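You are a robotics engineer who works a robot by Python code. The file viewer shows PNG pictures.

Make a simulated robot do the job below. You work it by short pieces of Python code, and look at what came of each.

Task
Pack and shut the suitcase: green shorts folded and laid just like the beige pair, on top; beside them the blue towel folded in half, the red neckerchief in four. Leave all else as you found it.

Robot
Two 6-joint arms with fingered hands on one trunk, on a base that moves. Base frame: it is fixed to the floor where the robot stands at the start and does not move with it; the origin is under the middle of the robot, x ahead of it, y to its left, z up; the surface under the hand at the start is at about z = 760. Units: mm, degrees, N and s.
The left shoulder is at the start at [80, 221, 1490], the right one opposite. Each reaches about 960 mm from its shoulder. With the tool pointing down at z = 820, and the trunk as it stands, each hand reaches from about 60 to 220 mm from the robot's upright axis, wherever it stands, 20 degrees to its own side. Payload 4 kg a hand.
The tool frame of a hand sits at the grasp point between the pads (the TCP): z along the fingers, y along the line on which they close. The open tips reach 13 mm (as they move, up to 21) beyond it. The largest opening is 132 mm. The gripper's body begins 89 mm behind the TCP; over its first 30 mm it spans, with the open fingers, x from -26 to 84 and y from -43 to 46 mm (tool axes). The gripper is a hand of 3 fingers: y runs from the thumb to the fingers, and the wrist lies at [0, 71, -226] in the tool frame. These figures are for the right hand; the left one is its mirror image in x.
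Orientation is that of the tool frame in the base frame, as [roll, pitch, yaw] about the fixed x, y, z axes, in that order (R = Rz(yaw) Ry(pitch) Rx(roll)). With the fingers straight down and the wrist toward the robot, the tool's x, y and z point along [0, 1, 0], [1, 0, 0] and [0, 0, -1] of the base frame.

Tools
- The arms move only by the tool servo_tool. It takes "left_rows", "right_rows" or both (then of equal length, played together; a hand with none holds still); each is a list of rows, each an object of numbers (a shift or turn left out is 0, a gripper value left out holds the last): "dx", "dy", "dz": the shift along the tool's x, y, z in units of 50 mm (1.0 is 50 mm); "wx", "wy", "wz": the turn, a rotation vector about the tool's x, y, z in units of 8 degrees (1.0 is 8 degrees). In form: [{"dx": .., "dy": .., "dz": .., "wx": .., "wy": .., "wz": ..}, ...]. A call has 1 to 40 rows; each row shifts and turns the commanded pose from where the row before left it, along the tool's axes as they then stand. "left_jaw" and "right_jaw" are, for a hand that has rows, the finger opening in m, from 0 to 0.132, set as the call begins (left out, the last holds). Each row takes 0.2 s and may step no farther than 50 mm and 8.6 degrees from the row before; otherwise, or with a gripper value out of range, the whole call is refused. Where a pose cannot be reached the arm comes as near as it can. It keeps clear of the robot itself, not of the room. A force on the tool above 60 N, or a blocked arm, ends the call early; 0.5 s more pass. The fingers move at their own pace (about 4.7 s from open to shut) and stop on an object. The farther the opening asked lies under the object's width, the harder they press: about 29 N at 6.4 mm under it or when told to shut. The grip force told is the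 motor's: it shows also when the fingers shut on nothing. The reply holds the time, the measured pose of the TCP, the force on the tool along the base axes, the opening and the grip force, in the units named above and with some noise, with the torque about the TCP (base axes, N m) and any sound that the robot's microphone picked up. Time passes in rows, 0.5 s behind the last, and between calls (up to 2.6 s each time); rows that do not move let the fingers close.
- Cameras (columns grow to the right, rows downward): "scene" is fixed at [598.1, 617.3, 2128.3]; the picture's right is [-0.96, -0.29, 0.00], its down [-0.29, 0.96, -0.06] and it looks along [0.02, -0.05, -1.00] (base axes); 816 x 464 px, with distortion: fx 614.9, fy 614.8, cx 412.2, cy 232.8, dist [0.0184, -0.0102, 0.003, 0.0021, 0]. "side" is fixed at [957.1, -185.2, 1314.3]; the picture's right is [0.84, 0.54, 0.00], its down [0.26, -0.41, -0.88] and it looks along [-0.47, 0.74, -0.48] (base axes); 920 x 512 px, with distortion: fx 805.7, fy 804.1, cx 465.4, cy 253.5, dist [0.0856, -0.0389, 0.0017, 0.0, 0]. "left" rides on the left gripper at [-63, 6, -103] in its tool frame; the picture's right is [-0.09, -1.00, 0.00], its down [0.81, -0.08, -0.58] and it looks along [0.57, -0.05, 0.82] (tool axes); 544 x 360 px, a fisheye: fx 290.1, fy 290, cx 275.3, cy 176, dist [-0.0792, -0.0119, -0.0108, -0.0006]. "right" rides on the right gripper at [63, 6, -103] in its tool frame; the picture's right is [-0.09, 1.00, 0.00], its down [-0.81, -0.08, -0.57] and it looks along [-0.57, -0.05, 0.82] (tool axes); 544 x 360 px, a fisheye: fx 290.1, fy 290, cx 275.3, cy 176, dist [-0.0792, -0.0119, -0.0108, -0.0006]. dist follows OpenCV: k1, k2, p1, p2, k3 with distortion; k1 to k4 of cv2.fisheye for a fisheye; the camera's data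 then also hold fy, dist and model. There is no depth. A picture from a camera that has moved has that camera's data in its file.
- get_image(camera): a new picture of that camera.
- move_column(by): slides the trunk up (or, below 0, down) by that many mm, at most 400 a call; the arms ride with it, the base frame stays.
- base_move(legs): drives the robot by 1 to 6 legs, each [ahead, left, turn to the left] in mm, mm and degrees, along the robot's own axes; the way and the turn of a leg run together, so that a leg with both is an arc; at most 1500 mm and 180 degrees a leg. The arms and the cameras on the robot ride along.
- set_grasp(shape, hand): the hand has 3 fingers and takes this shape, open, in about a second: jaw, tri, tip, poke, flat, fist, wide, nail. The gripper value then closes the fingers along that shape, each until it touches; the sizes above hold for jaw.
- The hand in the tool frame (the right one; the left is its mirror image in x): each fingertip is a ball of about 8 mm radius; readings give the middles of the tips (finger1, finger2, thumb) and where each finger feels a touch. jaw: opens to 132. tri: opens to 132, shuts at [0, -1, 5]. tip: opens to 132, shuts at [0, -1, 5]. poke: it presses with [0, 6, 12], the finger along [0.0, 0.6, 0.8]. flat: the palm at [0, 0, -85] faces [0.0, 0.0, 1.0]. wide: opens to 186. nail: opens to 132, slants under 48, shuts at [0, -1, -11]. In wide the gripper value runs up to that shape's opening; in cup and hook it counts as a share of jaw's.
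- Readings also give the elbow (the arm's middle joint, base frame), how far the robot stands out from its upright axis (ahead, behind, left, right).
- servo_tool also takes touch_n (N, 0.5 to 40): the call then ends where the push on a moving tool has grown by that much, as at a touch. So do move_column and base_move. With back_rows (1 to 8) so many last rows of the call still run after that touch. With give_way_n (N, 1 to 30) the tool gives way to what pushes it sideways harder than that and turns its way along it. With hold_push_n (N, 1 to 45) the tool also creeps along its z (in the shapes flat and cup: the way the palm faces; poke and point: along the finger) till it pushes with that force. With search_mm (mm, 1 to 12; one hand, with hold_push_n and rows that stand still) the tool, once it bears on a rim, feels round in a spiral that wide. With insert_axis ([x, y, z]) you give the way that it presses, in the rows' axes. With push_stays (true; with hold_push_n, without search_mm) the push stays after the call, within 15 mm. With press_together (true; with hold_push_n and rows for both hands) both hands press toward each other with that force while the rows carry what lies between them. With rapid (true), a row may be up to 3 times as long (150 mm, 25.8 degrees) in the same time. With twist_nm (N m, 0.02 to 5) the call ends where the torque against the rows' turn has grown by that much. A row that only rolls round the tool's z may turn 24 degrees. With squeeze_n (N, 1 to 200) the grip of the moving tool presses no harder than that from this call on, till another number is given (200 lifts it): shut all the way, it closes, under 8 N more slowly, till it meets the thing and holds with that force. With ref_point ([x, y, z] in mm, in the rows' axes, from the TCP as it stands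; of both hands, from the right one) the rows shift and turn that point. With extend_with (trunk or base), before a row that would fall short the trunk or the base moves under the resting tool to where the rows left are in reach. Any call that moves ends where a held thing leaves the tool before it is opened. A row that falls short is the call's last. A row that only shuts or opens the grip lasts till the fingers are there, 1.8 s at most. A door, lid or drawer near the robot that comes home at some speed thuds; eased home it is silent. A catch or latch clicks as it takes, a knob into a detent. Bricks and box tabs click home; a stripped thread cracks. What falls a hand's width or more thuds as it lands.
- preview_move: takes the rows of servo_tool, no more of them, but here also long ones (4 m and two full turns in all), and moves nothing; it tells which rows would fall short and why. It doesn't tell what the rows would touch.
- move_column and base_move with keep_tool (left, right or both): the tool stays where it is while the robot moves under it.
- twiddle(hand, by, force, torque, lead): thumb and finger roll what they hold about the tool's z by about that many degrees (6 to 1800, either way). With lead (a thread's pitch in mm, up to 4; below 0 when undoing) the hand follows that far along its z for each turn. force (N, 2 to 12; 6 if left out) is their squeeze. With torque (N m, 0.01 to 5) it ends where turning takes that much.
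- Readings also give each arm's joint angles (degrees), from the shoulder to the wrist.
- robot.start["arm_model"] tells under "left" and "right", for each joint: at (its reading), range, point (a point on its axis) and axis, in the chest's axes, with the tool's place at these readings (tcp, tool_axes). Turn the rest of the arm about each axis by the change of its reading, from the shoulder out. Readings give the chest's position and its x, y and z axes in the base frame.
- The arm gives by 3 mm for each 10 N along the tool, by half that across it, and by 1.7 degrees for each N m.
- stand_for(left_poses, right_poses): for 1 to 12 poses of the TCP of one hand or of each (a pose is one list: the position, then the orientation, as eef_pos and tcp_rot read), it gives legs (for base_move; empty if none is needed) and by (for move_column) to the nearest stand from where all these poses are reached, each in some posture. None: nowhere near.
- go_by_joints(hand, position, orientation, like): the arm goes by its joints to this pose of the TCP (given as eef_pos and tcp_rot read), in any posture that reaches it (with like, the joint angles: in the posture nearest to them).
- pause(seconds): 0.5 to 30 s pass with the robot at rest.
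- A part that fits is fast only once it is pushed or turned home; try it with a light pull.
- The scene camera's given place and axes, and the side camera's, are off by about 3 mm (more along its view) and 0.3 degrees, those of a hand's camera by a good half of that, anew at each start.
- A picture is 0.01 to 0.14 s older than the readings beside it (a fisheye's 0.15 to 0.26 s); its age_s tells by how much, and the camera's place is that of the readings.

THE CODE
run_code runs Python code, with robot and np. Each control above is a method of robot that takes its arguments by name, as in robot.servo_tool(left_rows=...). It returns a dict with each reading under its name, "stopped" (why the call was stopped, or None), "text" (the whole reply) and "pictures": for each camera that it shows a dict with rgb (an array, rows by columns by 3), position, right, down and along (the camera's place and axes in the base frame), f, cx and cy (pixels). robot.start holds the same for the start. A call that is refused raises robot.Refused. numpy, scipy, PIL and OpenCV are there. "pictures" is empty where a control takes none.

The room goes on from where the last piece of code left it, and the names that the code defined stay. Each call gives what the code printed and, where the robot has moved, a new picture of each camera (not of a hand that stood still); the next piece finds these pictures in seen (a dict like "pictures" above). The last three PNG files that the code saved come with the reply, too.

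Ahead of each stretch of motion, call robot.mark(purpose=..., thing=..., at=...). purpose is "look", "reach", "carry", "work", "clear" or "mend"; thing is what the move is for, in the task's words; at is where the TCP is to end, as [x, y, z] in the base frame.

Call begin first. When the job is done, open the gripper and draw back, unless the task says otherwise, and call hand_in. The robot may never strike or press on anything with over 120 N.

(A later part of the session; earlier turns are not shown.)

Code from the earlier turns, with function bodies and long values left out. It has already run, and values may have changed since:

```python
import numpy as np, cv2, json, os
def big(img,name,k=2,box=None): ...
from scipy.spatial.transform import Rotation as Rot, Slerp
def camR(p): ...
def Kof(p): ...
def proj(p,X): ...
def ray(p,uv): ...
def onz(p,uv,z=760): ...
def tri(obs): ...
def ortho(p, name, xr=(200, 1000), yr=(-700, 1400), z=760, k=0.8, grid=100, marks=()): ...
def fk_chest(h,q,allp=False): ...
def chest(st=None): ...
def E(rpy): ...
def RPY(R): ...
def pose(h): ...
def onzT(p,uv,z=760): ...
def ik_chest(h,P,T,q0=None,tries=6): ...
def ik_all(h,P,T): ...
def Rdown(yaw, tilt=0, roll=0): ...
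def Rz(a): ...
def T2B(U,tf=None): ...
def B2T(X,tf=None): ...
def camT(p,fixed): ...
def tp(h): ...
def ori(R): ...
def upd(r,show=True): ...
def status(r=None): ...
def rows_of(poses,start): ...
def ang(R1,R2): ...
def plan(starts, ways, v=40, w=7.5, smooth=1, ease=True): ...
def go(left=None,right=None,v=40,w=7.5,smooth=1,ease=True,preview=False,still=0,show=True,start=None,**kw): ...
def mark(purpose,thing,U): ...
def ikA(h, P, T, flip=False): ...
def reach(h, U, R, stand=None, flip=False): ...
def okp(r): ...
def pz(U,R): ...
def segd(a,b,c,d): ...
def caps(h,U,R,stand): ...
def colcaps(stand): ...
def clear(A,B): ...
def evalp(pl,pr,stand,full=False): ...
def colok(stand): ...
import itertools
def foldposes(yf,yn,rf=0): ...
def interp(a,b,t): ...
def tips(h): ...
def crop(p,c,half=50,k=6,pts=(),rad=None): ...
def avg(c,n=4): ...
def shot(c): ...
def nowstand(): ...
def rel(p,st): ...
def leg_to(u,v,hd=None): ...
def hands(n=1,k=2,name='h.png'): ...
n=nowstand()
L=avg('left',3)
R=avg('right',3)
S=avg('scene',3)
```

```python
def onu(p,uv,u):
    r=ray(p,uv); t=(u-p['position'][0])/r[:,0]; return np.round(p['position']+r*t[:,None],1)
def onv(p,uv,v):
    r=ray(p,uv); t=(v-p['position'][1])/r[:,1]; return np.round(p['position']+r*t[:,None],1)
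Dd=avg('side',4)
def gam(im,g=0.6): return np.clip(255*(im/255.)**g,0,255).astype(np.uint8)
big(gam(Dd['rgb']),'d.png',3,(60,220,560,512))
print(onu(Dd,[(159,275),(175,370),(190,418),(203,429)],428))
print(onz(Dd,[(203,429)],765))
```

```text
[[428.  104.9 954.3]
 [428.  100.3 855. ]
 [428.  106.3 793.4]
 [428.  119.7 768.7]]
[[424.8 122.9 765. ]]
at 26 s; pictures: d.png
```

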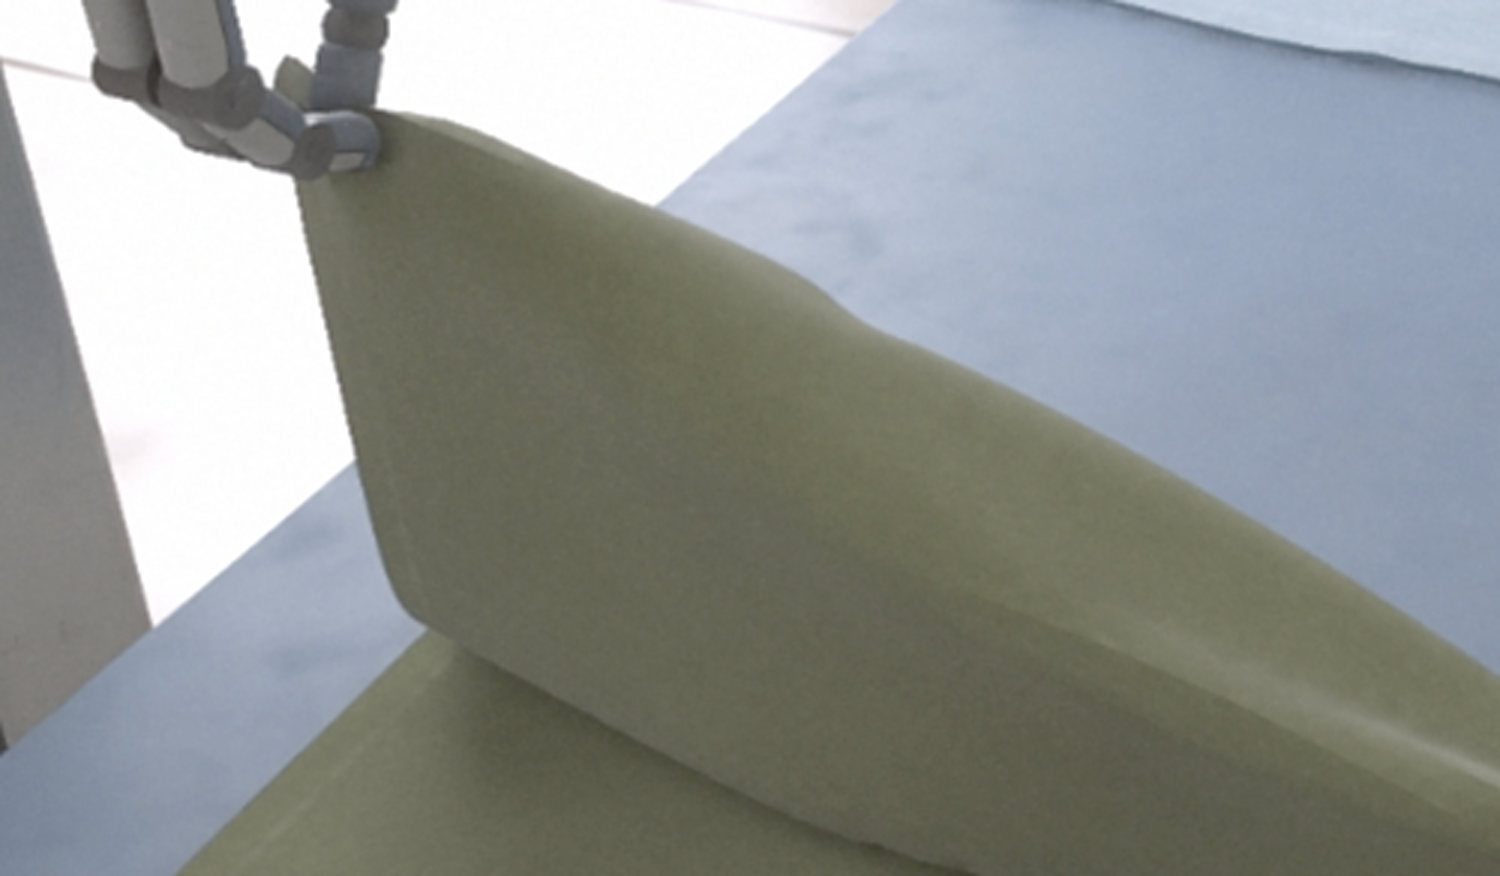

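```python
mark('work','green shorts, lay left half on right half',(881,46,792))
WL=[((879,90,862),Rdown(90,12)),((880,62,822),Rdown(90,22)),((881,46,792),Rdown(90,32))]
WR=[((459,108,948),Rdown(-90,-10)),((460,20,868),Rdown(-90,-24)),((461,-74,792),Rdown(-90,-38))]
r=go(left=WL,right=WR,v=20,preview=True)
if okp(r): go(left=WL,right=WR,v=20)
hands(2)
```

```text
15 rows: every row is in reach
left fingertips at the last pose, as now bent (base frame): [[868.0, 216.0, 790.0], [845.0, 212.0, 791.0], [859.0, 199.0, 784.0]]
right fingertips at the last pose, as now bent (base frame): [[479.0, 12.0, 786.0], [455.0, 9.0, 786.0], [466.0, 19.0, 795.0]]
  left [881.1  45.6 792.1] yaw,z 90.1 [-0.    0.53 -0.85] F [-1.4, 0.1, 0.2] w 3.8 gf 29.2 q [0, 25, 0, 46, 8, -68, 112]
  right [461.4 -74.9 792.4] yaw,z -90.2 [ 0.    0.62 -0.79] F [1.5, -1.0, -0.2] w 4.2 gf 29.2 q [-9, -14, 0, 77, 72, -98, 60]
   > left joints allow a turn about the tool's z of: [30.0, -50.0]
   > right joints allow a turn about the tool's z of: [100.0, -50.0]
  t 30.0 base [258.4  28.9] -24.7 chest z 1489.4
at 30 s; pictures: scene, right, left, side, h.png
```

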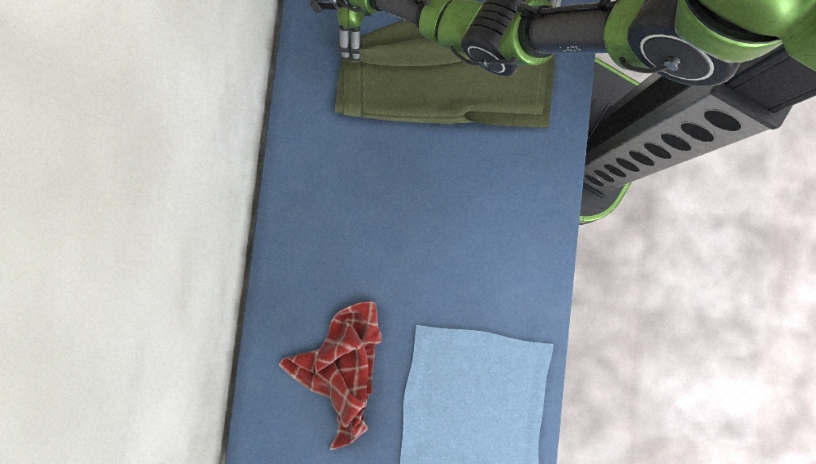

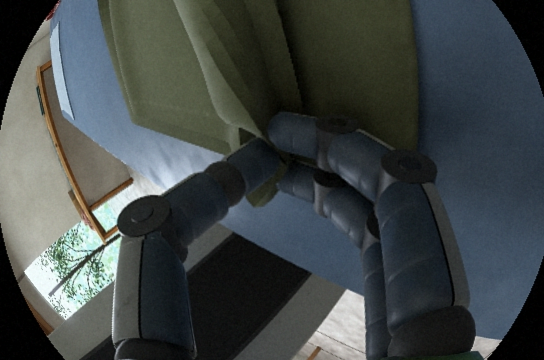

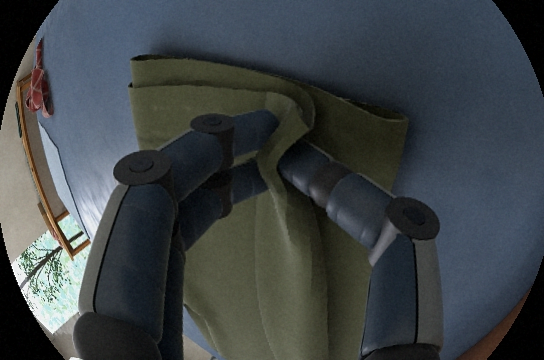

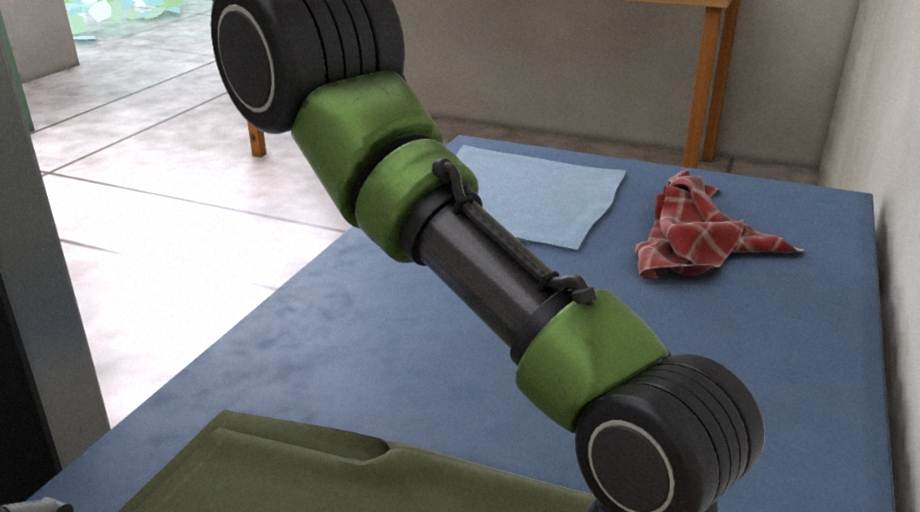

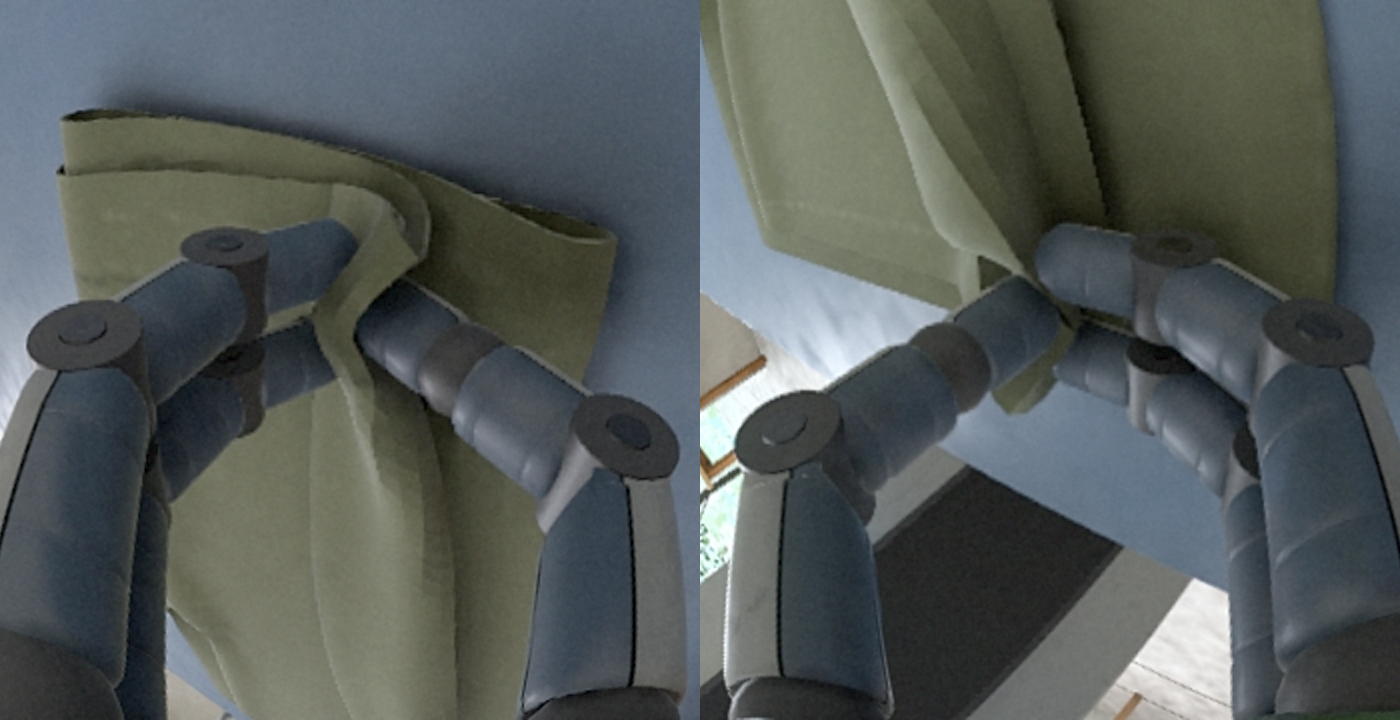

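```python
S=avg('scene',5); L=avg('left',3); R=avg('right',3)
S['rgb']=gam(S['rgb']); ortho(S,'o3.png',xr=(380,980),yr=(-160,260),z=768,k=2,grid=50)
big(gam(L['rgb']),'l.png',3); big(gam(R['rgb']),'r.png',3)
```

```text
at 30 s; pictures: o3.png, l.png, r.png
```

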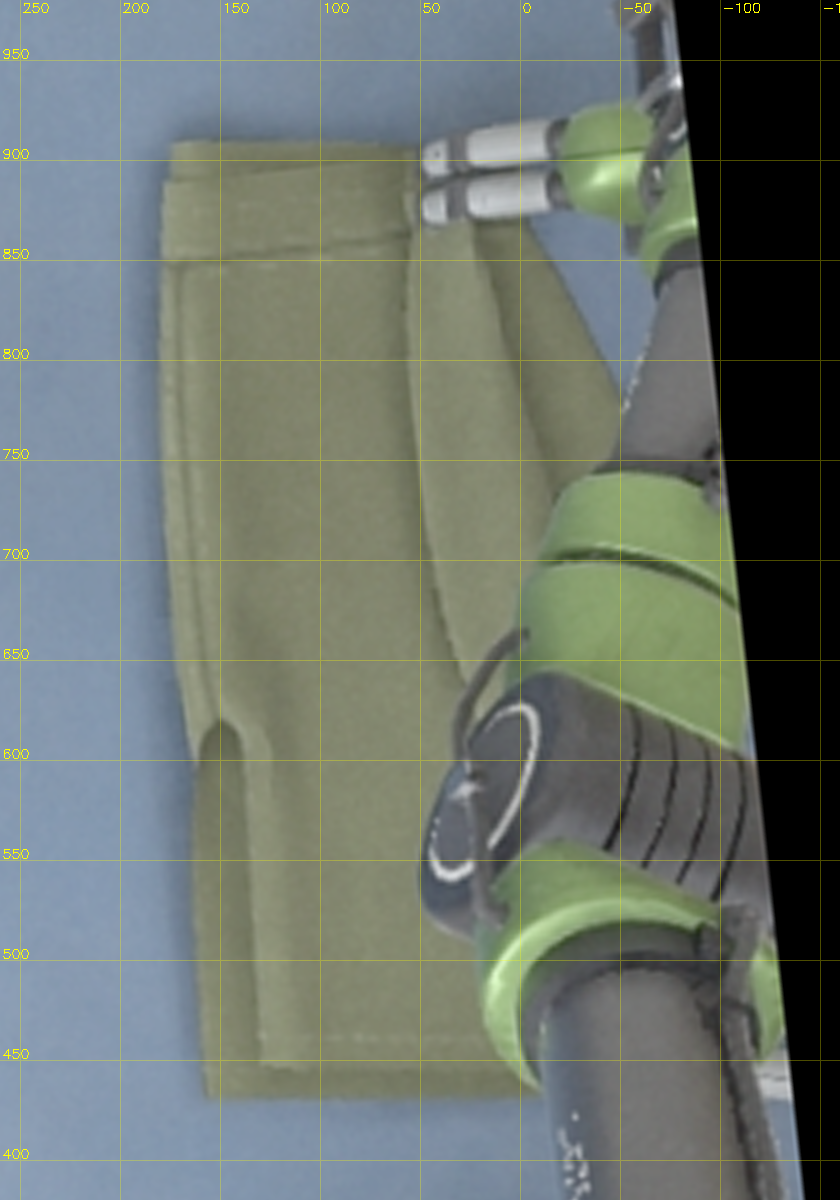

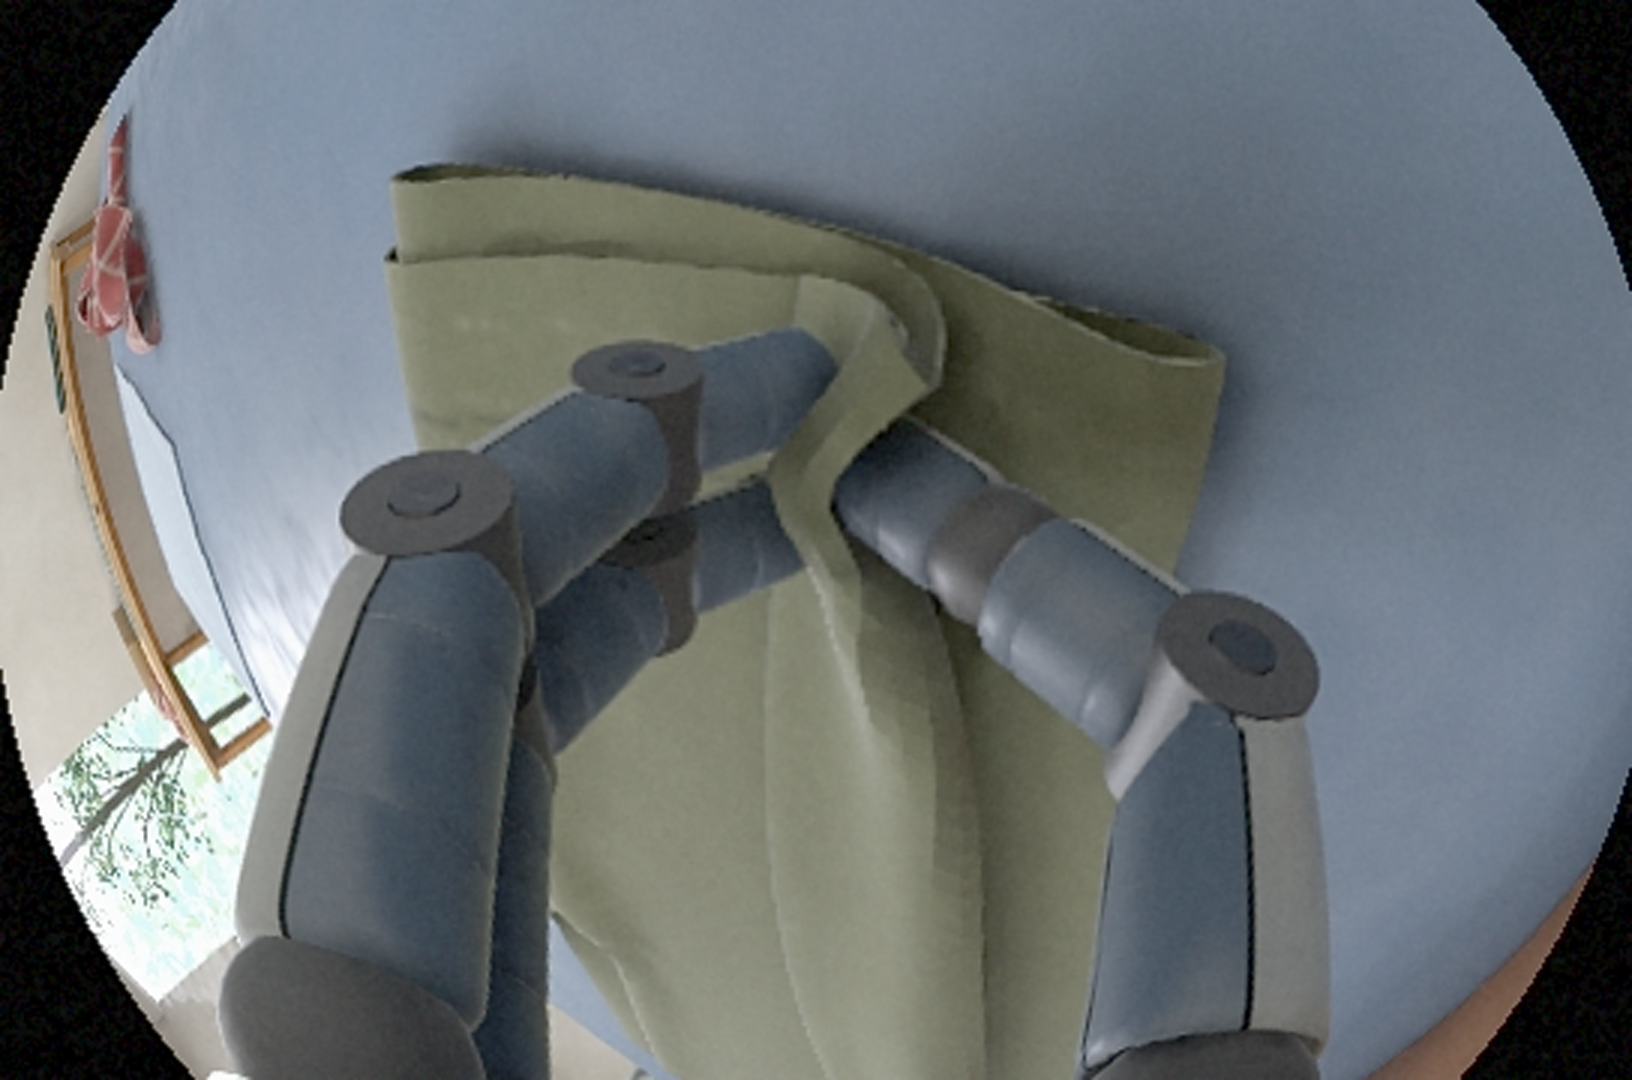

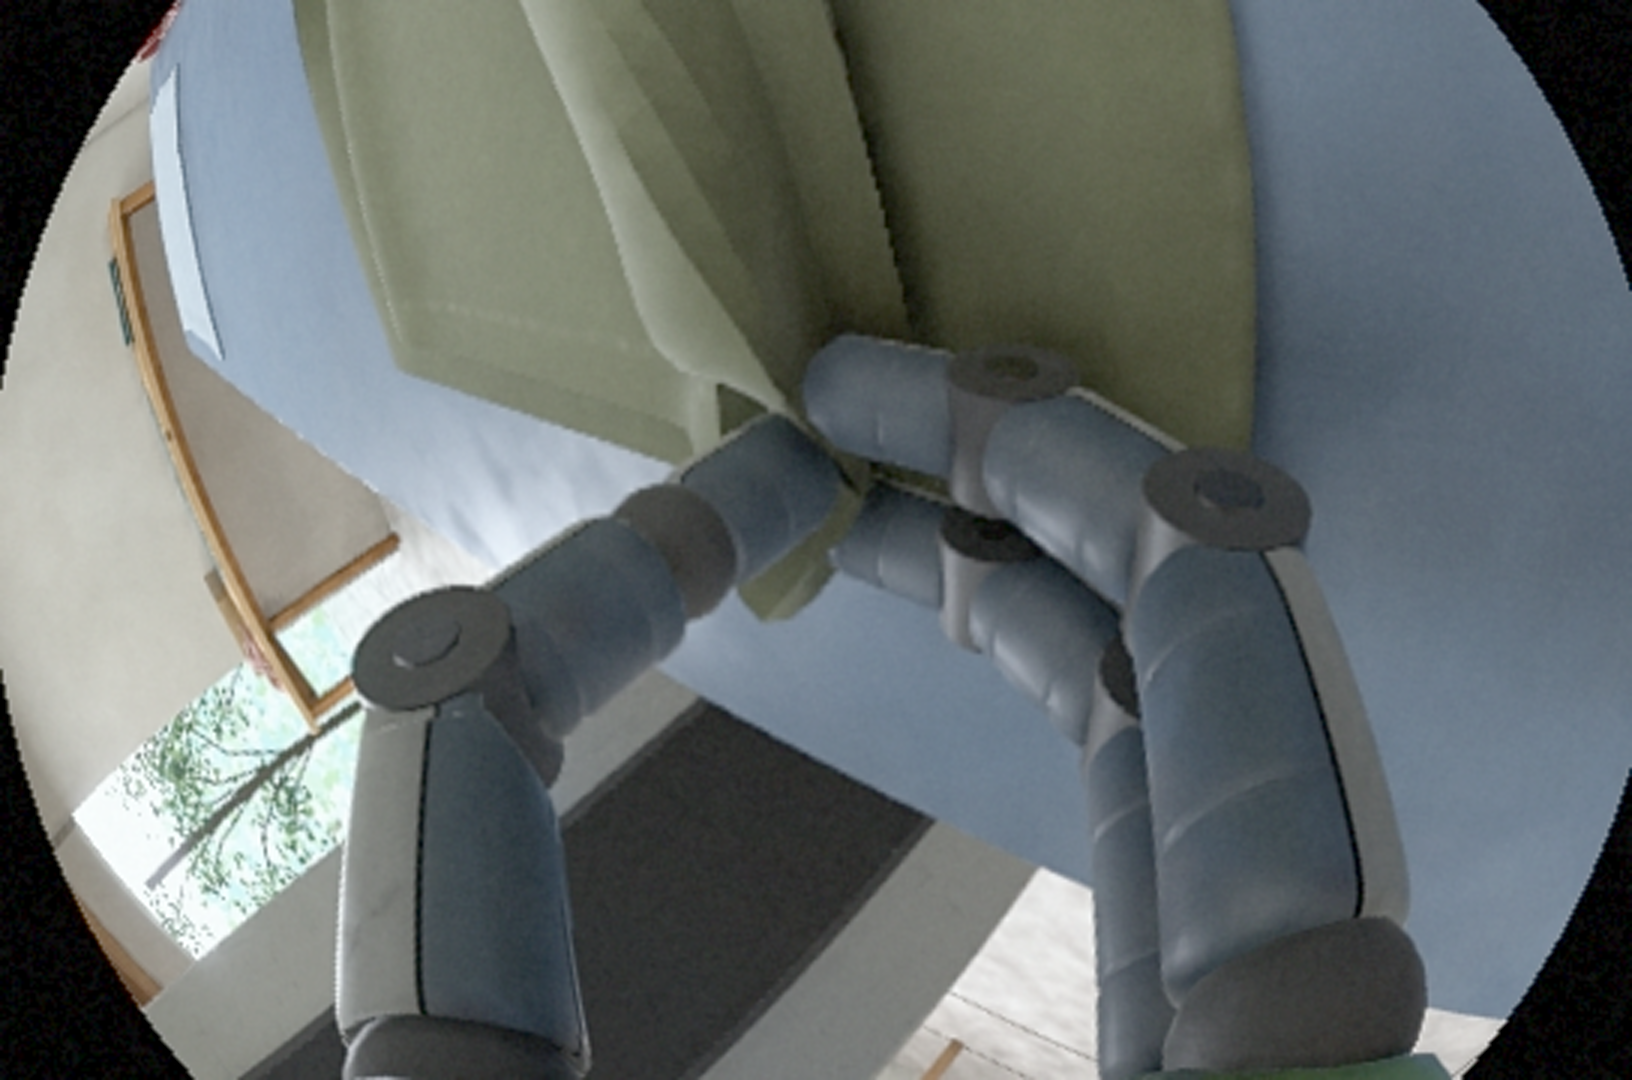

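```python
mark('work','green shorts, let go and unroll the side edge',(881,30,788))
go(left=[((881,32,789),Rdown(90,6))],right=[((459,-90,789),Rdown(-90,-6))],v=10,w=5.5,left_jaw=0.028,right_jaw=0.028)
S=avg('scene',3); S['rgb']=gam(S['rgb']); ortho(S,'o3.png',xr=(380,980),yr=(-160,260),z=768,k=2,grid=50)
```

```text
left [881.4  31.5 789.4] yaw,z 89.8 [ 0.    0.11 -0.99] F [0.2, 0.0, -0.3] w 29.7 gf 0.0 q [10, 18, 0, 57, 35, -70, 93]
  right [459.1 -90.1 788.5] yaw,z -90.0 [-0.    0.11 -0.99] F [0.4, 0.1, -0.2] w 28.3 gf 0.0 q [-30, -21, 0, 97, 48, -76, 84]
   > left joints allow a turn about the tool's z of: [60.0, -60.0]
   > right joints allow a turn about the tool's z of: [60.0, -80.0]
  t 31.9 base [258.4  28.9] -24.7 chest z 1489.4
at 32 s; pictures: scene, right, left, side, o3.png
```

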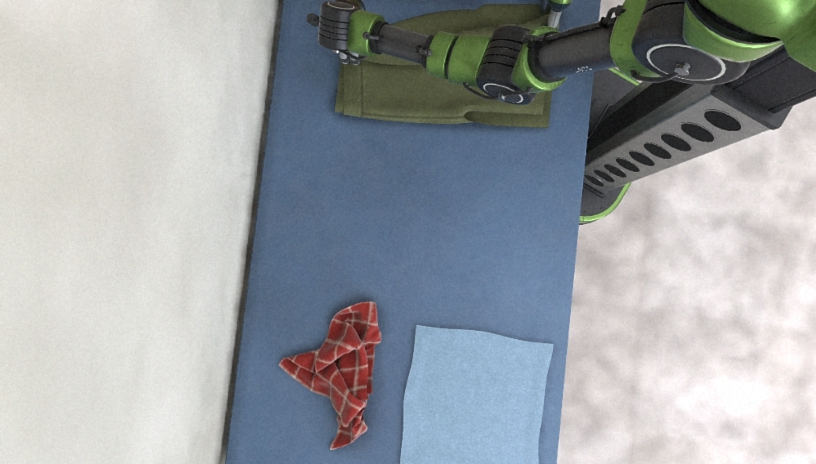

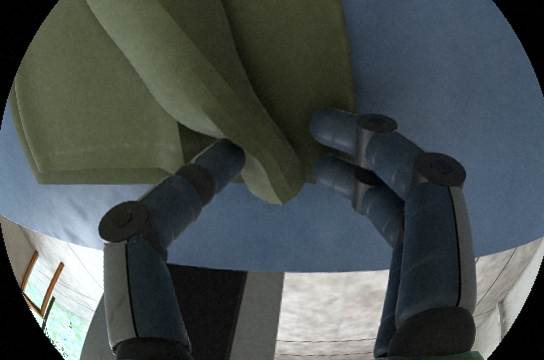

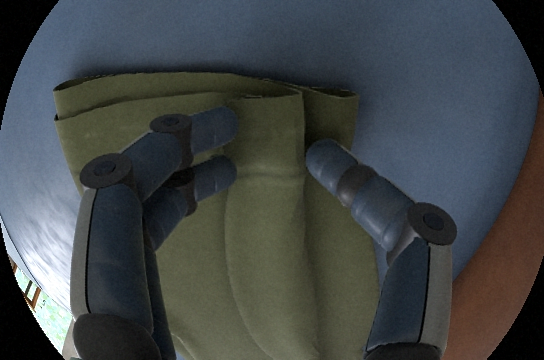

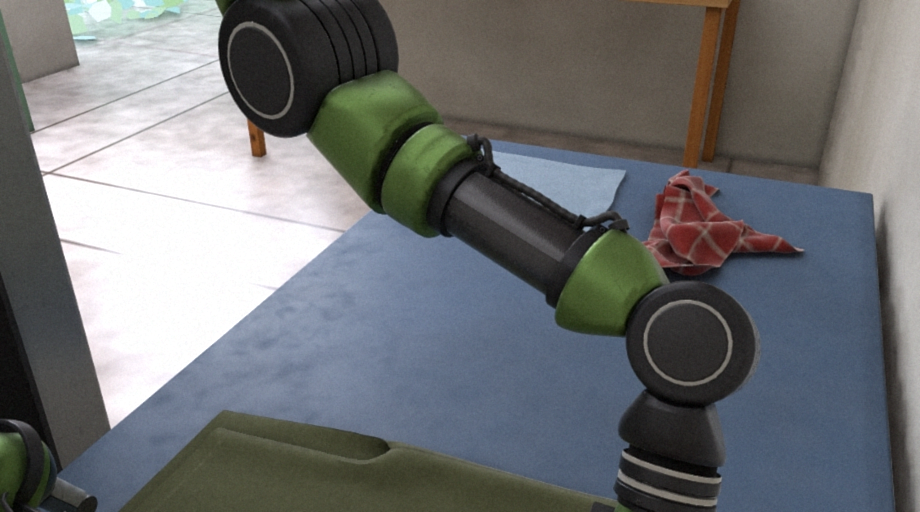

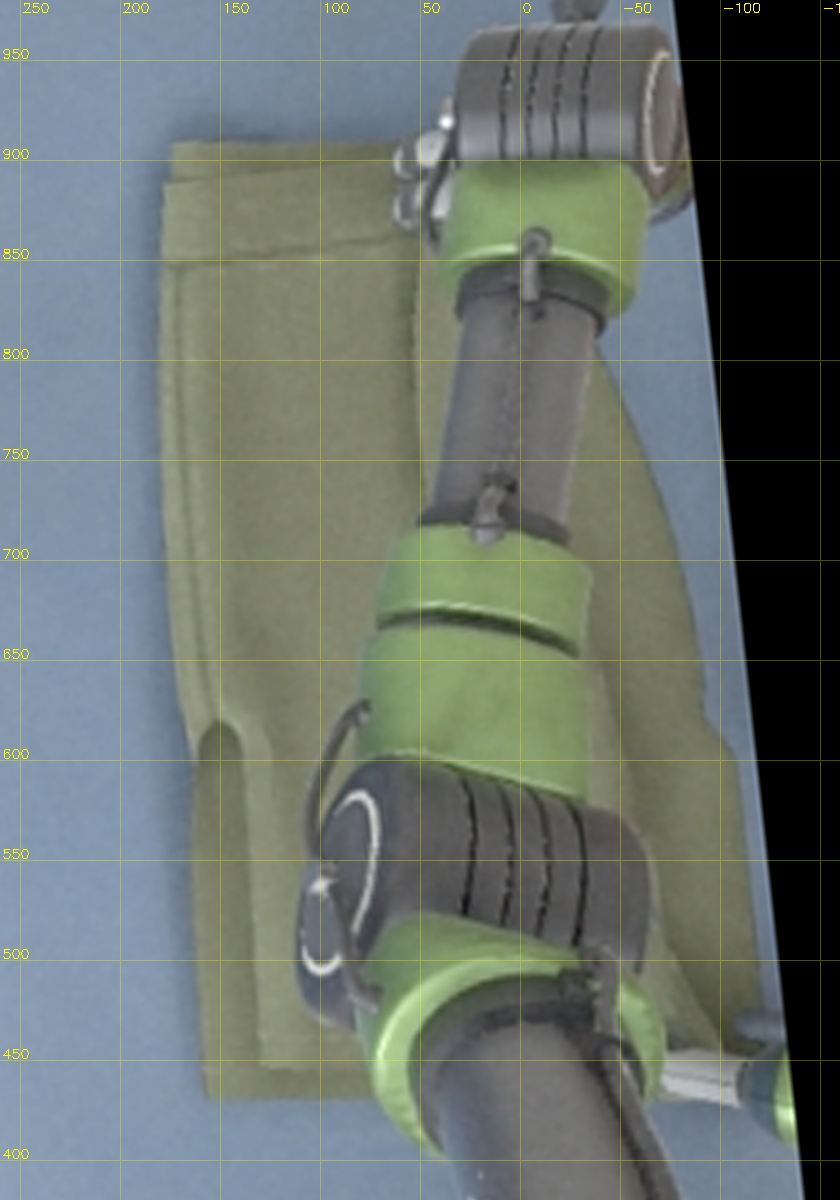

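```python
L=avg('left',3); R=avg('right',3); L['rgb']=gam(L['rgb']); R['rgb']=gam(R['rgb'])
ortho(L,'o1.png',xr=(600,950),yr=(-160,200),z=773,k=3,grid=20)
ortho(R,'o2.png',xr=(380,600),yr=(-160,200),z=773,k=3,grid=20)
st=nowstand()
for a,b in[(((770,85,783),Rdown(90)),((545,35,787),Rdown(-90,0,20))),(((770,-45,783),Rdown(90)),((545,-105,787),Rdown(-90,0,20)))]:
    print(evalp(a,b,st,True),reach('left',*a),reach('right',*b))
```

```text
(38.1, 115) (37.9, [18, -2, 0, 80, 41, -77, 87]) (46.6, [-60, -11, 0, 88, 33, -42, 100])
(47.0, 107) (50.9, [-1, 4, 0, 73, 40, -64, 102]) (47.3, [-32, -19, 0, 94, 45, -59, 72])
at 32 s; pictures: o1.png, o2.png
```

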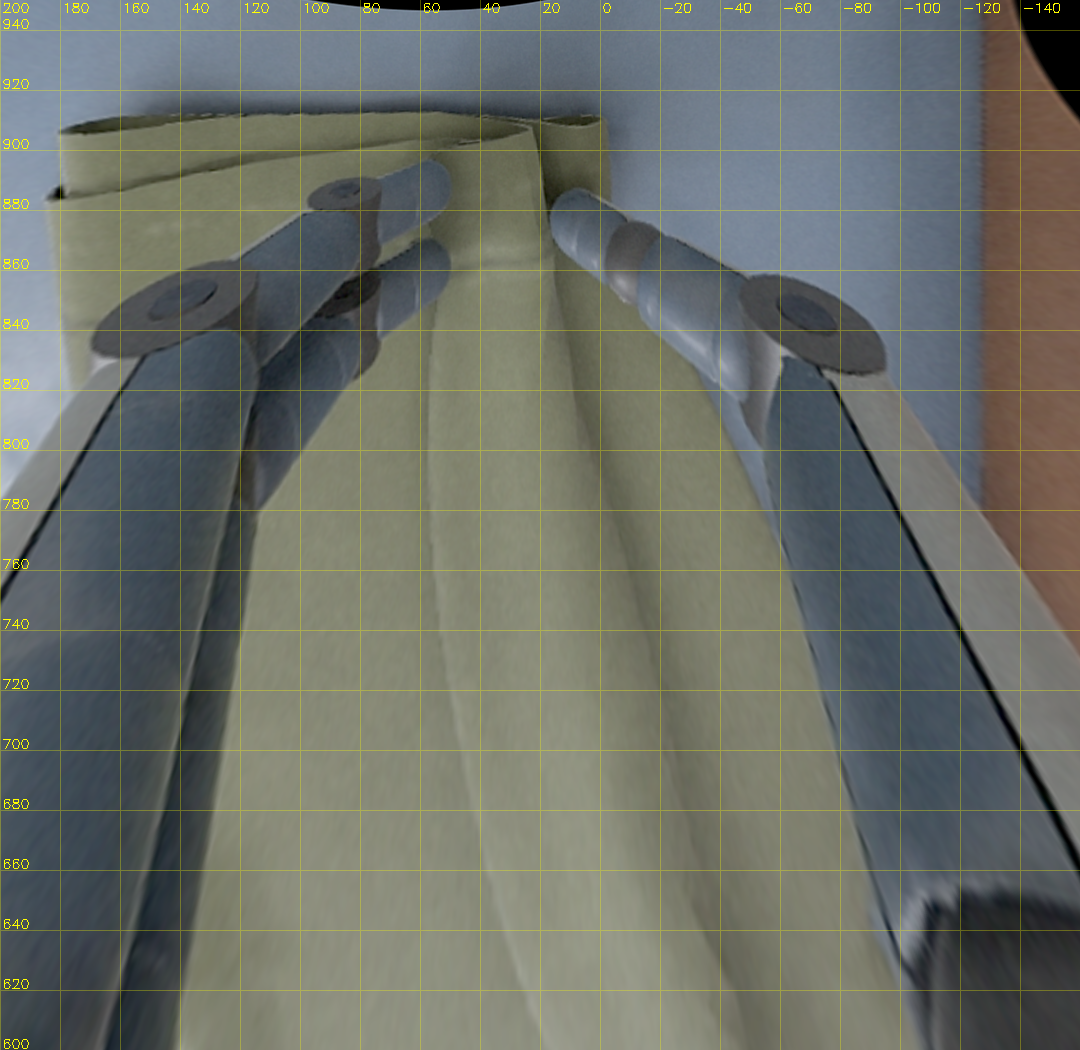

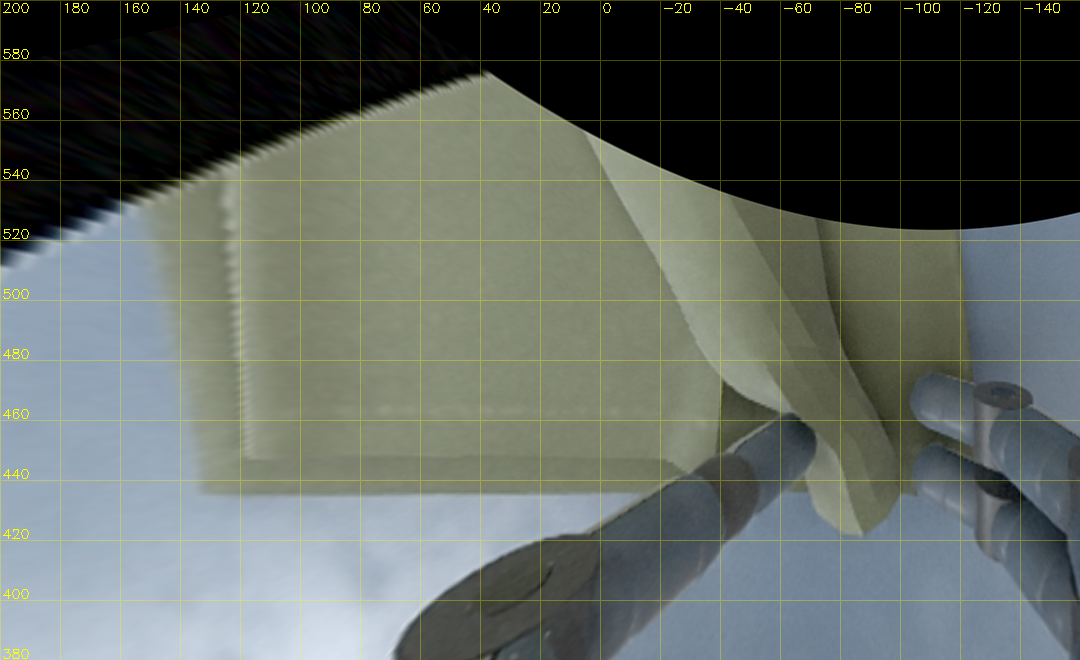

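```python
mark('mend','green shorts, unroll the turned-back side edge',(765,-48,783))
RR=Rdown(-90,0,20)
WL=[((878,32,818),Rdown(90,3)),((770,98,815),Rdown(90)),((765,94,783),None)]
WR=[((460,-88,822),Rdown(-90,-3,4)),((540,48,820),RR),((545,42,786.5),None)]
go(left=WL,right=WR,v=[18,35,15],smooth=0.6)
go(left=[((765,-48,783),None)],right=[((545,-110,786.5),None)],v=14)
```

```text
left [764.5  94.8 782.5] yaw,z 89.9 [-0.   -0.01 -1.  ] F [-0.8, 0.3, 0.2] w 29.4 gf 0.1 q [20, -3, 0, 82, 41, -78, 86]
  right [544.3  42.8 786.7] yaw,z -89.8 [ 0.34  0.   -0.94] F [0.6, 0.6, 0.2] w 28.3 gf 0.1 q [-62, -11, 0, 88, 32, -42, 103]
   > left joints allow a turn about the tool's z of: [90.0, -70.0]
   > right joints allow a turn about the tool's z of: [20.0, -310.0]
  t 34.5 base [258.4  28.9] -24.7 chest z 1489.4
  left [765.6 -48.3 783.2] yaw,z 89.9 [-0. -0. -1.] F [-0.4, 0.5, 0.1] w 29.4 gf 0.1 q [-2, 3, 0, 75, 40, -64, 103]
  right [ 544.3 -110.4  786.2] yaw,z -89.8 [ 0.34  0.   -0.94] F [0.4, 0.5, -0.3] w 28.3 gf 0.1 q [-31, -19, 0, 94, 45, -60, 70]
   > left joints allow a turn about the tool's z of: [300.0, -50.0]
   > right joints allow a turn about the tool's z of: [50.0, -280.0]
  t 37.4 base [258.4  28.9] -24.7 chest z 1489.4
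at 37 s; pictures: scene, right, left, side
```

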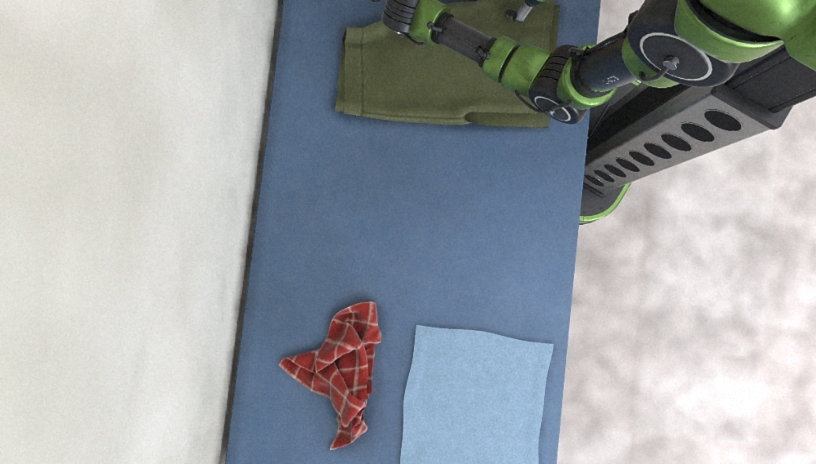

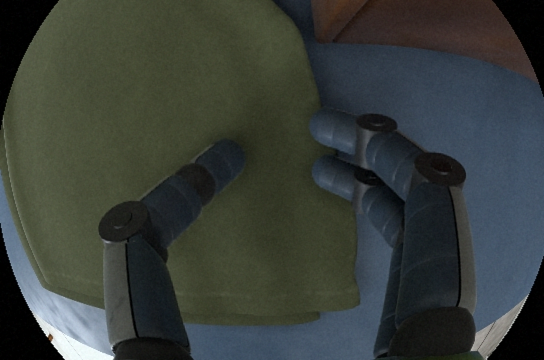

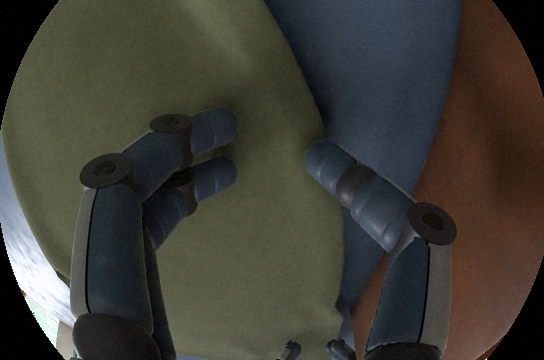

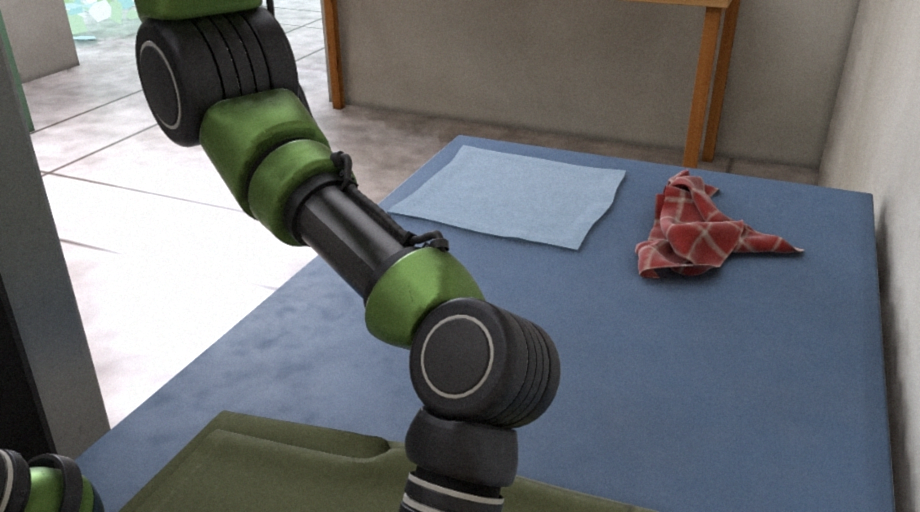

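```python
def seq2(yl,dv=-343):
    s_=[]
    for (u,z,t,sh) in[(632,782,0,0),(640,950,20,0),(680,1150,40,0),(915,1150,45,1),(915,1025,38,1),(800,910,26,1),(695,812,15,1)]:
        RL=Rot.from_euler('y',-t,degrees=True).as_matrix()@Rdown(yl); RRr=Rdown(0,t)
        s_.append((((u,118+dv*sh,z),RL),((u,-62+dv*sh,z),RRr),sh))
    return s_
res=[]
for yl in(180,172,165):
  sq=seq2(yl)
  for ub,vb,hd,cz in itertools.product((120,170,220,270),(-250,-200,-150,-100,-50,0),(-25,-12,0,12),(1400,1450,1490,1540)):
    if not colok((ub,0,hd,cz)): continue
    for D in(343,):
        sc=99; det=[]
        for a,b,sh in sq:
            m,c=evalp(a,b,(ub,vb-D*sh,hd,cz)); sc=min(sc,m); det.append((m,c))
            if sc<0: break
        res.append((sc,yl,(ub,vb,hd,cz),det))
for yl in(180,172,165):
    for x in sorted([r for r in res if r[1]==yl],key=lambda x:-x[0])[:4]: print(x)
```

```text
(-0.1, 180, (270, -50, 12, 1540), [(11.8, 25), (-0.1, -99)])
(-0.5, 180, (120, -150, 12, 1450), [(-0.5, -99)])
(-0.7, 180, (220, -150, -25, 1400), [(-0.7, -99)])
(-0.8, 180, (270, -50, -12, 1540), [(13.0, 25), (-0.8, -99)])
(-0.7, 172, (220, -150, -25, 1400), [(-0.7, -99)])
(-0.8, 172, (270, -100, 12, 1450), [(-0.8, -99)])
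(-1.0, 172, (220, -100, 12, 1450), [(-1.0, -99)])
(-1.2, 172, (120, -150, 12, 1400), [(-1.2, -99)])
(-0.7, 165, (220, -150, -25, 1400), [(-0.7, -99)])
(-0.8, 165, (270, -100, 12, 1450), [(-0.8, -99)])
(-0.8, 165, (270, -50, -12, 1540), [(14.0, 25), (-0.8, -99)])
(-1.0, 165, (220, -100, 12, 1450), [(-1.0, -99)])
at 37 s; pictures: none, as the robot has not moved
```

```python
def RF(yaw,t=0,rl=0):
    # yaw about vertical, then fingers lean forward (+u) by t and to the left (+v) by rl
    return Rot.from_euler('x',rl,degrees=True).as_matrix()@Rot.from_euler('y',-t,degrees=True).as_matrix()@Rdown(yaw)
st=(170,-150,0,1470)
for (u,z) in[(632,782),(640,950),(680,1150),(915,1150),(915,1025),(800,910),(695,812)]:
    print(u,z)
    for t in(0,15,30,45,60,75):
        print('   t',t,'R',reach('right',(u,-62,z),RF(0,t),st),'L0',reach('left',(u,118,z),RF(0,t),st)[0],'L175',reach('left',(u,118,z),RF(175,t),st))
```

```text
632 782
   t 0 R (-99, None) L0 -2.3 L175 (13.5, [10, -8, 0, 89, 14, -44, 158])
   t 15 R (19.6, [-38, 23, 0, 52, 15, -95, 37]) L0 7.5 L175 (30.9, [12, -15, 0, 91, 31, -26, 141])
   t 30 R (28.8, [-43, 14, 0, 65, 7, -86, 42]) L0 22.4 L175 (47.2, [14, -19, 0, 87, 92, -17, 79])
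   t 45 R (41.2, [-48, 8, 0, 69, -4, -74, 49]) L0 41.3 L175 (23.9, [17, -19, 0, 77, 140, -33, 30])
   t 60 R (44.2, [-54, 5, 0, 66, -18, -61, 61]) L0 47.9 L175 (10.6, [19, -14, 0, 60, 153, -57, 15])
   t 75 R (34.0, [-59, 6, 0, 56, -40, -50, 82]) L0 46.4 L175 (2.9, [20, 1, 0, 25, 159, -91, 5])
640 950
   t 0 R (-15.1, [-34, 29, 0, 69, 28, -130, 46]) L0 -30.9 L175 (6.4, [10, -7, 0, 117, 10, -71, 166])
   t 15 R (-9.0, [-37, 21, 0, 84, 18, -124, 45]) L0 -20.4 L175 (12.7, [12, -16, 0, 121, 16, -52, 159])
   t 30 R (0.4, [-42, 13, 0, 94, 7, -115, 45]) L0 -5.8 L175 (27.3, [14, -24, 0, 120, 33, -31, 142])
   t 45 R (12.6, [-47, 7, 0, 99, -4, -102, 46]) L0 13.1 L175 (32.9, [16, -29, 0, 114, 87, -20, 88])
   t 60 R (26.4, [-53, 1, 0, 100, -16, -89, 51]) L0 26.3 L175 (26.6, [18, -29, 0, 104, 137, -32, 37])
   t 75 R (39.9, [-58, -2, 0, 96, -30, -75, 61]) L0 30.5 L175 (9.5, [19, -26, 0, 91, 155, -54, 20])
680 1150
   t 0 R (-35.9, [-32, 43, 0, 79, 44, -151, 65]) L0 -56.6 L175 (0.1, [9, 16, 0, 128, 9, -105, 172])
   t 15 R (-33.2, [-35, 37, 0, 93, 27, -148, 56]) L0 -49.4 L175 (2.0, [10, 6, 0, 137, 11, -88, 170])
   t 30 R (-27.1, [-39, 30, 0, 104, 10, -142, 47]) L0 -38.8 L175 (5.9, [12, -6, 0, 141, 16, -67, 166])
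   t 45 R (-16.9, [-44, 23, 0, 112, -5, -132, 40]) L0 -23.8 L175 (6.3, [14, -17, 0, 141, 26, -42, 155])
   t 60 R (-3.1, [-48, 15, 0, 117, -17, -118, 39]) L0 -3.4 L175 (11.4, [15, -25, 0, 136, 60, -21, 121])
   t 75 R (13.2, [-53, 8, 0, 118, -28, -102, 41]) L0 5.4 L175 (20.1, [15, -27, 0, 127, 132, -23, 48])
915 1150
   t 0 R (-99, None) L0 -99 L175 (0.8, [5, 44, 0, 77, 7, -82, 171])
   t 15 R (-99, None) L0 -17.7 L175 (2.0, [6, 35, 0, 90, 8, -71, 170])
   t 30 R (2.0, [-27, 63, 0, 41, 5, -113, 28]) L0 -14.1 L175 (4.4, [6, 25, 0, 99, 11, -55, 168])
   t 45 R (6.1, [-29, 50, 0, 63, -3, -109, 28]) L0 -4.5 L175 (10.5, [7, 17, 0, 102, 17, -36, 162])
   t 60 R (16.8, [-31, 40, 0, 75, -10, -98, 28]) L0 9.8 L175 (35.2, [7, 11, 0, 100, 42, -15, 137])
   t 75 R (31.6, [-33, 33, 0, 81, -19, -83, 31]) L0 28.3 L175 (20.9, [7, 9, 0, 93, 143, -16, 35])
915 1025
   t 0 R (-99, None) L0 -99 L175 (2.9, [5, 38, 0, 67, 7, -65, 169])
   t 15 R (-99, None) L0 2.1 L175 (5.1, [6, 28, 0, 80, 10, -53, 167])
   t 30 R (-99, None) L0 2.2 L175 (10.3, [6, 19, 0, 86, 15, -37, 162])
   t 45 R (23.7, [-29, 46, 0, 50, -2, -91, 29]) L0 12.6 L175 (29.2, [7, 13, 0, 87, 34, -18, 143])
   t 60 R (34.5, [-31, 36, 0, 61, -10, -80, 31]) L0 28.1 L175 (33.6, [7, 9, 0, 82, 130, -13, 46])
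   t 75 R (42.3, [-33, 30, 0, 64, -20, -65, 37]) L0 47.7 L175 (0.7, [7, 10, 0, 70, 163, -36, 13])
800 910
   t 0 R (-99, None) L0 -2.8 L175 (5.2, [6, 17, 0, 82, 9, -59, 167])
   t 15 R (-99, None) L0 -2.7 L175 (9.8, [7, 8, 0, 89, 13, -44, 162])
   t 30 R (18.3, [-32, 36, 0, 52, 5, -97, 32]) L0 7.0 L175 (23.2, [8, 0, 0, 91, 27, -25, 149])
   t 45 R (28.1, [-35, 26, 0, 65, -3, -87, 35]) L0 21.8 L175 (59.5, [9, -4, 0, 87, 94, -12, 81])
   t 60 R (41.9, [-38, 19, 0, 69, -13, -73, 40]) L0 40.8 L175 (10.8, [10, -4, 0, 78, 153, -29, 22])
   t 75 R (44.6, [-41, 16, 0, 67, -27, -57, 51]) L0 57.5 L175 (-1.2, [10, 0, 0, 61, 165, -55, 9])
695 812
   t 0 R (-99, None) L0 -2.1 L175 (9.9, [8, 1, 0, 85, 11, -48, 162])
   t 15 R (19.5, [-34, 33, 0, 41, 14, -95, 33]) L0 5.0 L175 (21.0, [10, -7, 0, 89, 22, -30, 151])
   t 30 R (26.5, [-38, 22, 0, 59, 6, -88, 37]) L0 18.1 L175 (54.1, [11, -12, 0, 87, 67, -15, 106])
   t 45 R (38.4, [-42, 14, 0, 66, -3, -77, 43]) L0 35.7 L175 (25.3, [13, -13, 0, 79, 139, -25, 34])
   t 60 R (43.4, [-47, 10, 0, 65, -16, -63, 53]) L0 55.2 L175 (6.9, [14, -10, 0, 64, 157, -49, 14])
   t 75 R (35.7, [-51, 9, 0, 58, -36, -49, 71]) L0 52.4 L175 (0.5, [14, 0, 0, 37, 163, -79, 6])
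at 37 s; pictures: none, as the robot has not moved
```

```python
def seq3(dv=-343):
    s_=[]
    for (u,z,t,sh) in[(636,781,0,0),(640,860,18,0),(680,980,45,0),(790,1150,72,0),(900,1150,72,1),(900,1030,55,1),(800,915,35,1),(697,812,15,1)]:
        s_.append((((u,128+dv*sh,z),RF(0,t,-10)),((u,-66+dv*sh,z),RF(0,t)),sh))
    return s_
res=[]; sq=seq3()
for ub,vb,hd,cz in itertools.product(range(80,300,15),(10,30,50,70),(0,),(1440,1490,1540,1580)):
    sc=99; det=[]
    for a,b,sh in sq:
        m,c=evalp(a,b,(ub,vb-343*sh,hd,cz)); sc=min(sc,m); det.append(m)
        if sc<0: break
    res.append((sc,(ub,vb,hd,cz),det))
for cz in(1440,1490,1540,1580):
    for x in sorted([r for r in res if r[1][3]==cz],key=lambda x:-x[0])[:3]: print(x)
```

```text
(-0.7, (110, 70, 0, 1440), [-0.7])
(-1.0, (125, 30, 0, 1440), [-1.0])
(-1.8, (125, 10, 0, 1440), [-1.8])
(3.5, (125, 10, 0, 1490), [3.5, 4.0, 11.5, 22.4, 30.3, 29.2, 19.5, 15.0])
(3.4, (125, 30, 0, 1490), [8.0, 3.4, 11.4, 22.4, 30.1, 28.7, 19.0, 15.5])
(3.3, (140, 10, 0, 1490), [8.1, 3.3, 11.1, 21.6, 29.0, 27.5, 18.1, 13.3])
(10.2, (200, 10, 0, 1540), [13.6, 10.2, 18.9, 25.8, 32.1, 30.0, 22.1, 18.7])
(10.0, (215, 10, 0, 1540), [12.1, 10.0, 19.0, 23.5, 31.3, 28.9, 21.2, 17.8])
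(10.0, (230, 10, 0, 1540), [10.9, 10.0, 19.1, 21.4, 30.5, 28.0, 20.4, 17.1])
(17.1, (275, 10, 0, 1580), [17.9, 17.1, 26.6, 20.8, 35.1, 32.2, 25.7, 23.5])
(17.1, (290, 10, 0, 1580), [17.1, 17.4, 26.9, 19.1, 33.9, 31.7, 25.3, 23.2])
(17.0, (260, 10, 0, 1580), [18.2, 17.0, 26.2, 22.7, 35.6, 32.9, 26.2, 24.0])
at 37 s; pictures: none, as the robot has not moved
```

```python
mark('reach','green shorts, cross-fold line',(636,128,860))
upd(robot.move_column(by=85),False)
n=nowstand(); upd(robot.base_move(legs=[[0,0,float(round(-n[2],1))]]))
WL=[((700,175,875),RF(55,8,-4)),((636,130,850),RF(0,8,-10))]
WR=[((600,-45,875),RF(-35,12)),((636,-66,850),RF(0,8))]
r=go(left=WL,right=WR,preview=True)
if okp(r): go(left=WL,right=WR,left_jaw=0.062,right_jaw=0.062)
```

```text
left [752.1 167.6 867.9] yaw,z 114.0 [ 0.   -0.01 -1.  ] F [-0.7, 0.3, -0.6] w 29.4 gf 0.1 q [-2, 3, 0, 75, 40, -64, 102]
  right [575.9  20.5 870.9] yaw,z -65.7 [ 0.31  0.14 -0.94] F [0.5, 0.9, -0.3] w 28.3 gf 0.0 q [-31, -19, 0, 94, 45, -60, 71]
  t 40.7 base [254.7  28.7] -0.4 chest z 1574.3
17 rows: every row is in reach
left fingertips at the last pose, as now bent (base frame): [[626.0, 237.0, 850.0], [621.0, 260.0, 846.0], [580.0, 239.0, 843.0]]
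right fingertips at the last pose, as now bent (base frame): [[657.0, 68.0, 848.0], [662.0, 44.0, 848.0], [616.0, 48.0, 843.0]]
  left [635.4 129.7 850.5] yaw,z 1.2 [ 0.13 -0.17 -0.98] F [-2.0, 1.1, 0.2] w 61.2 gf 0.0 q [-13, -2, 0, 79, 16, -106, 11]
  right [636.6 -66.6 849.9] yaw,z 0.1 [ 0.14  0.   -0.99] F [-0.3, 0.3, -0.1] w 61.2 gf 0.0 q [-21, 0, 0, 77, 11, -107, 21]
   > left joints allow a turn about the tool's z of: [180.0, -150.0]
   > right joints allow a turn about the tool's z of: [140.0, -190.0]
  t 44.7 base [254.8  28.8] -0.4 chest z 1574.3
at 45 s; pictures: scene, right, left, side
```

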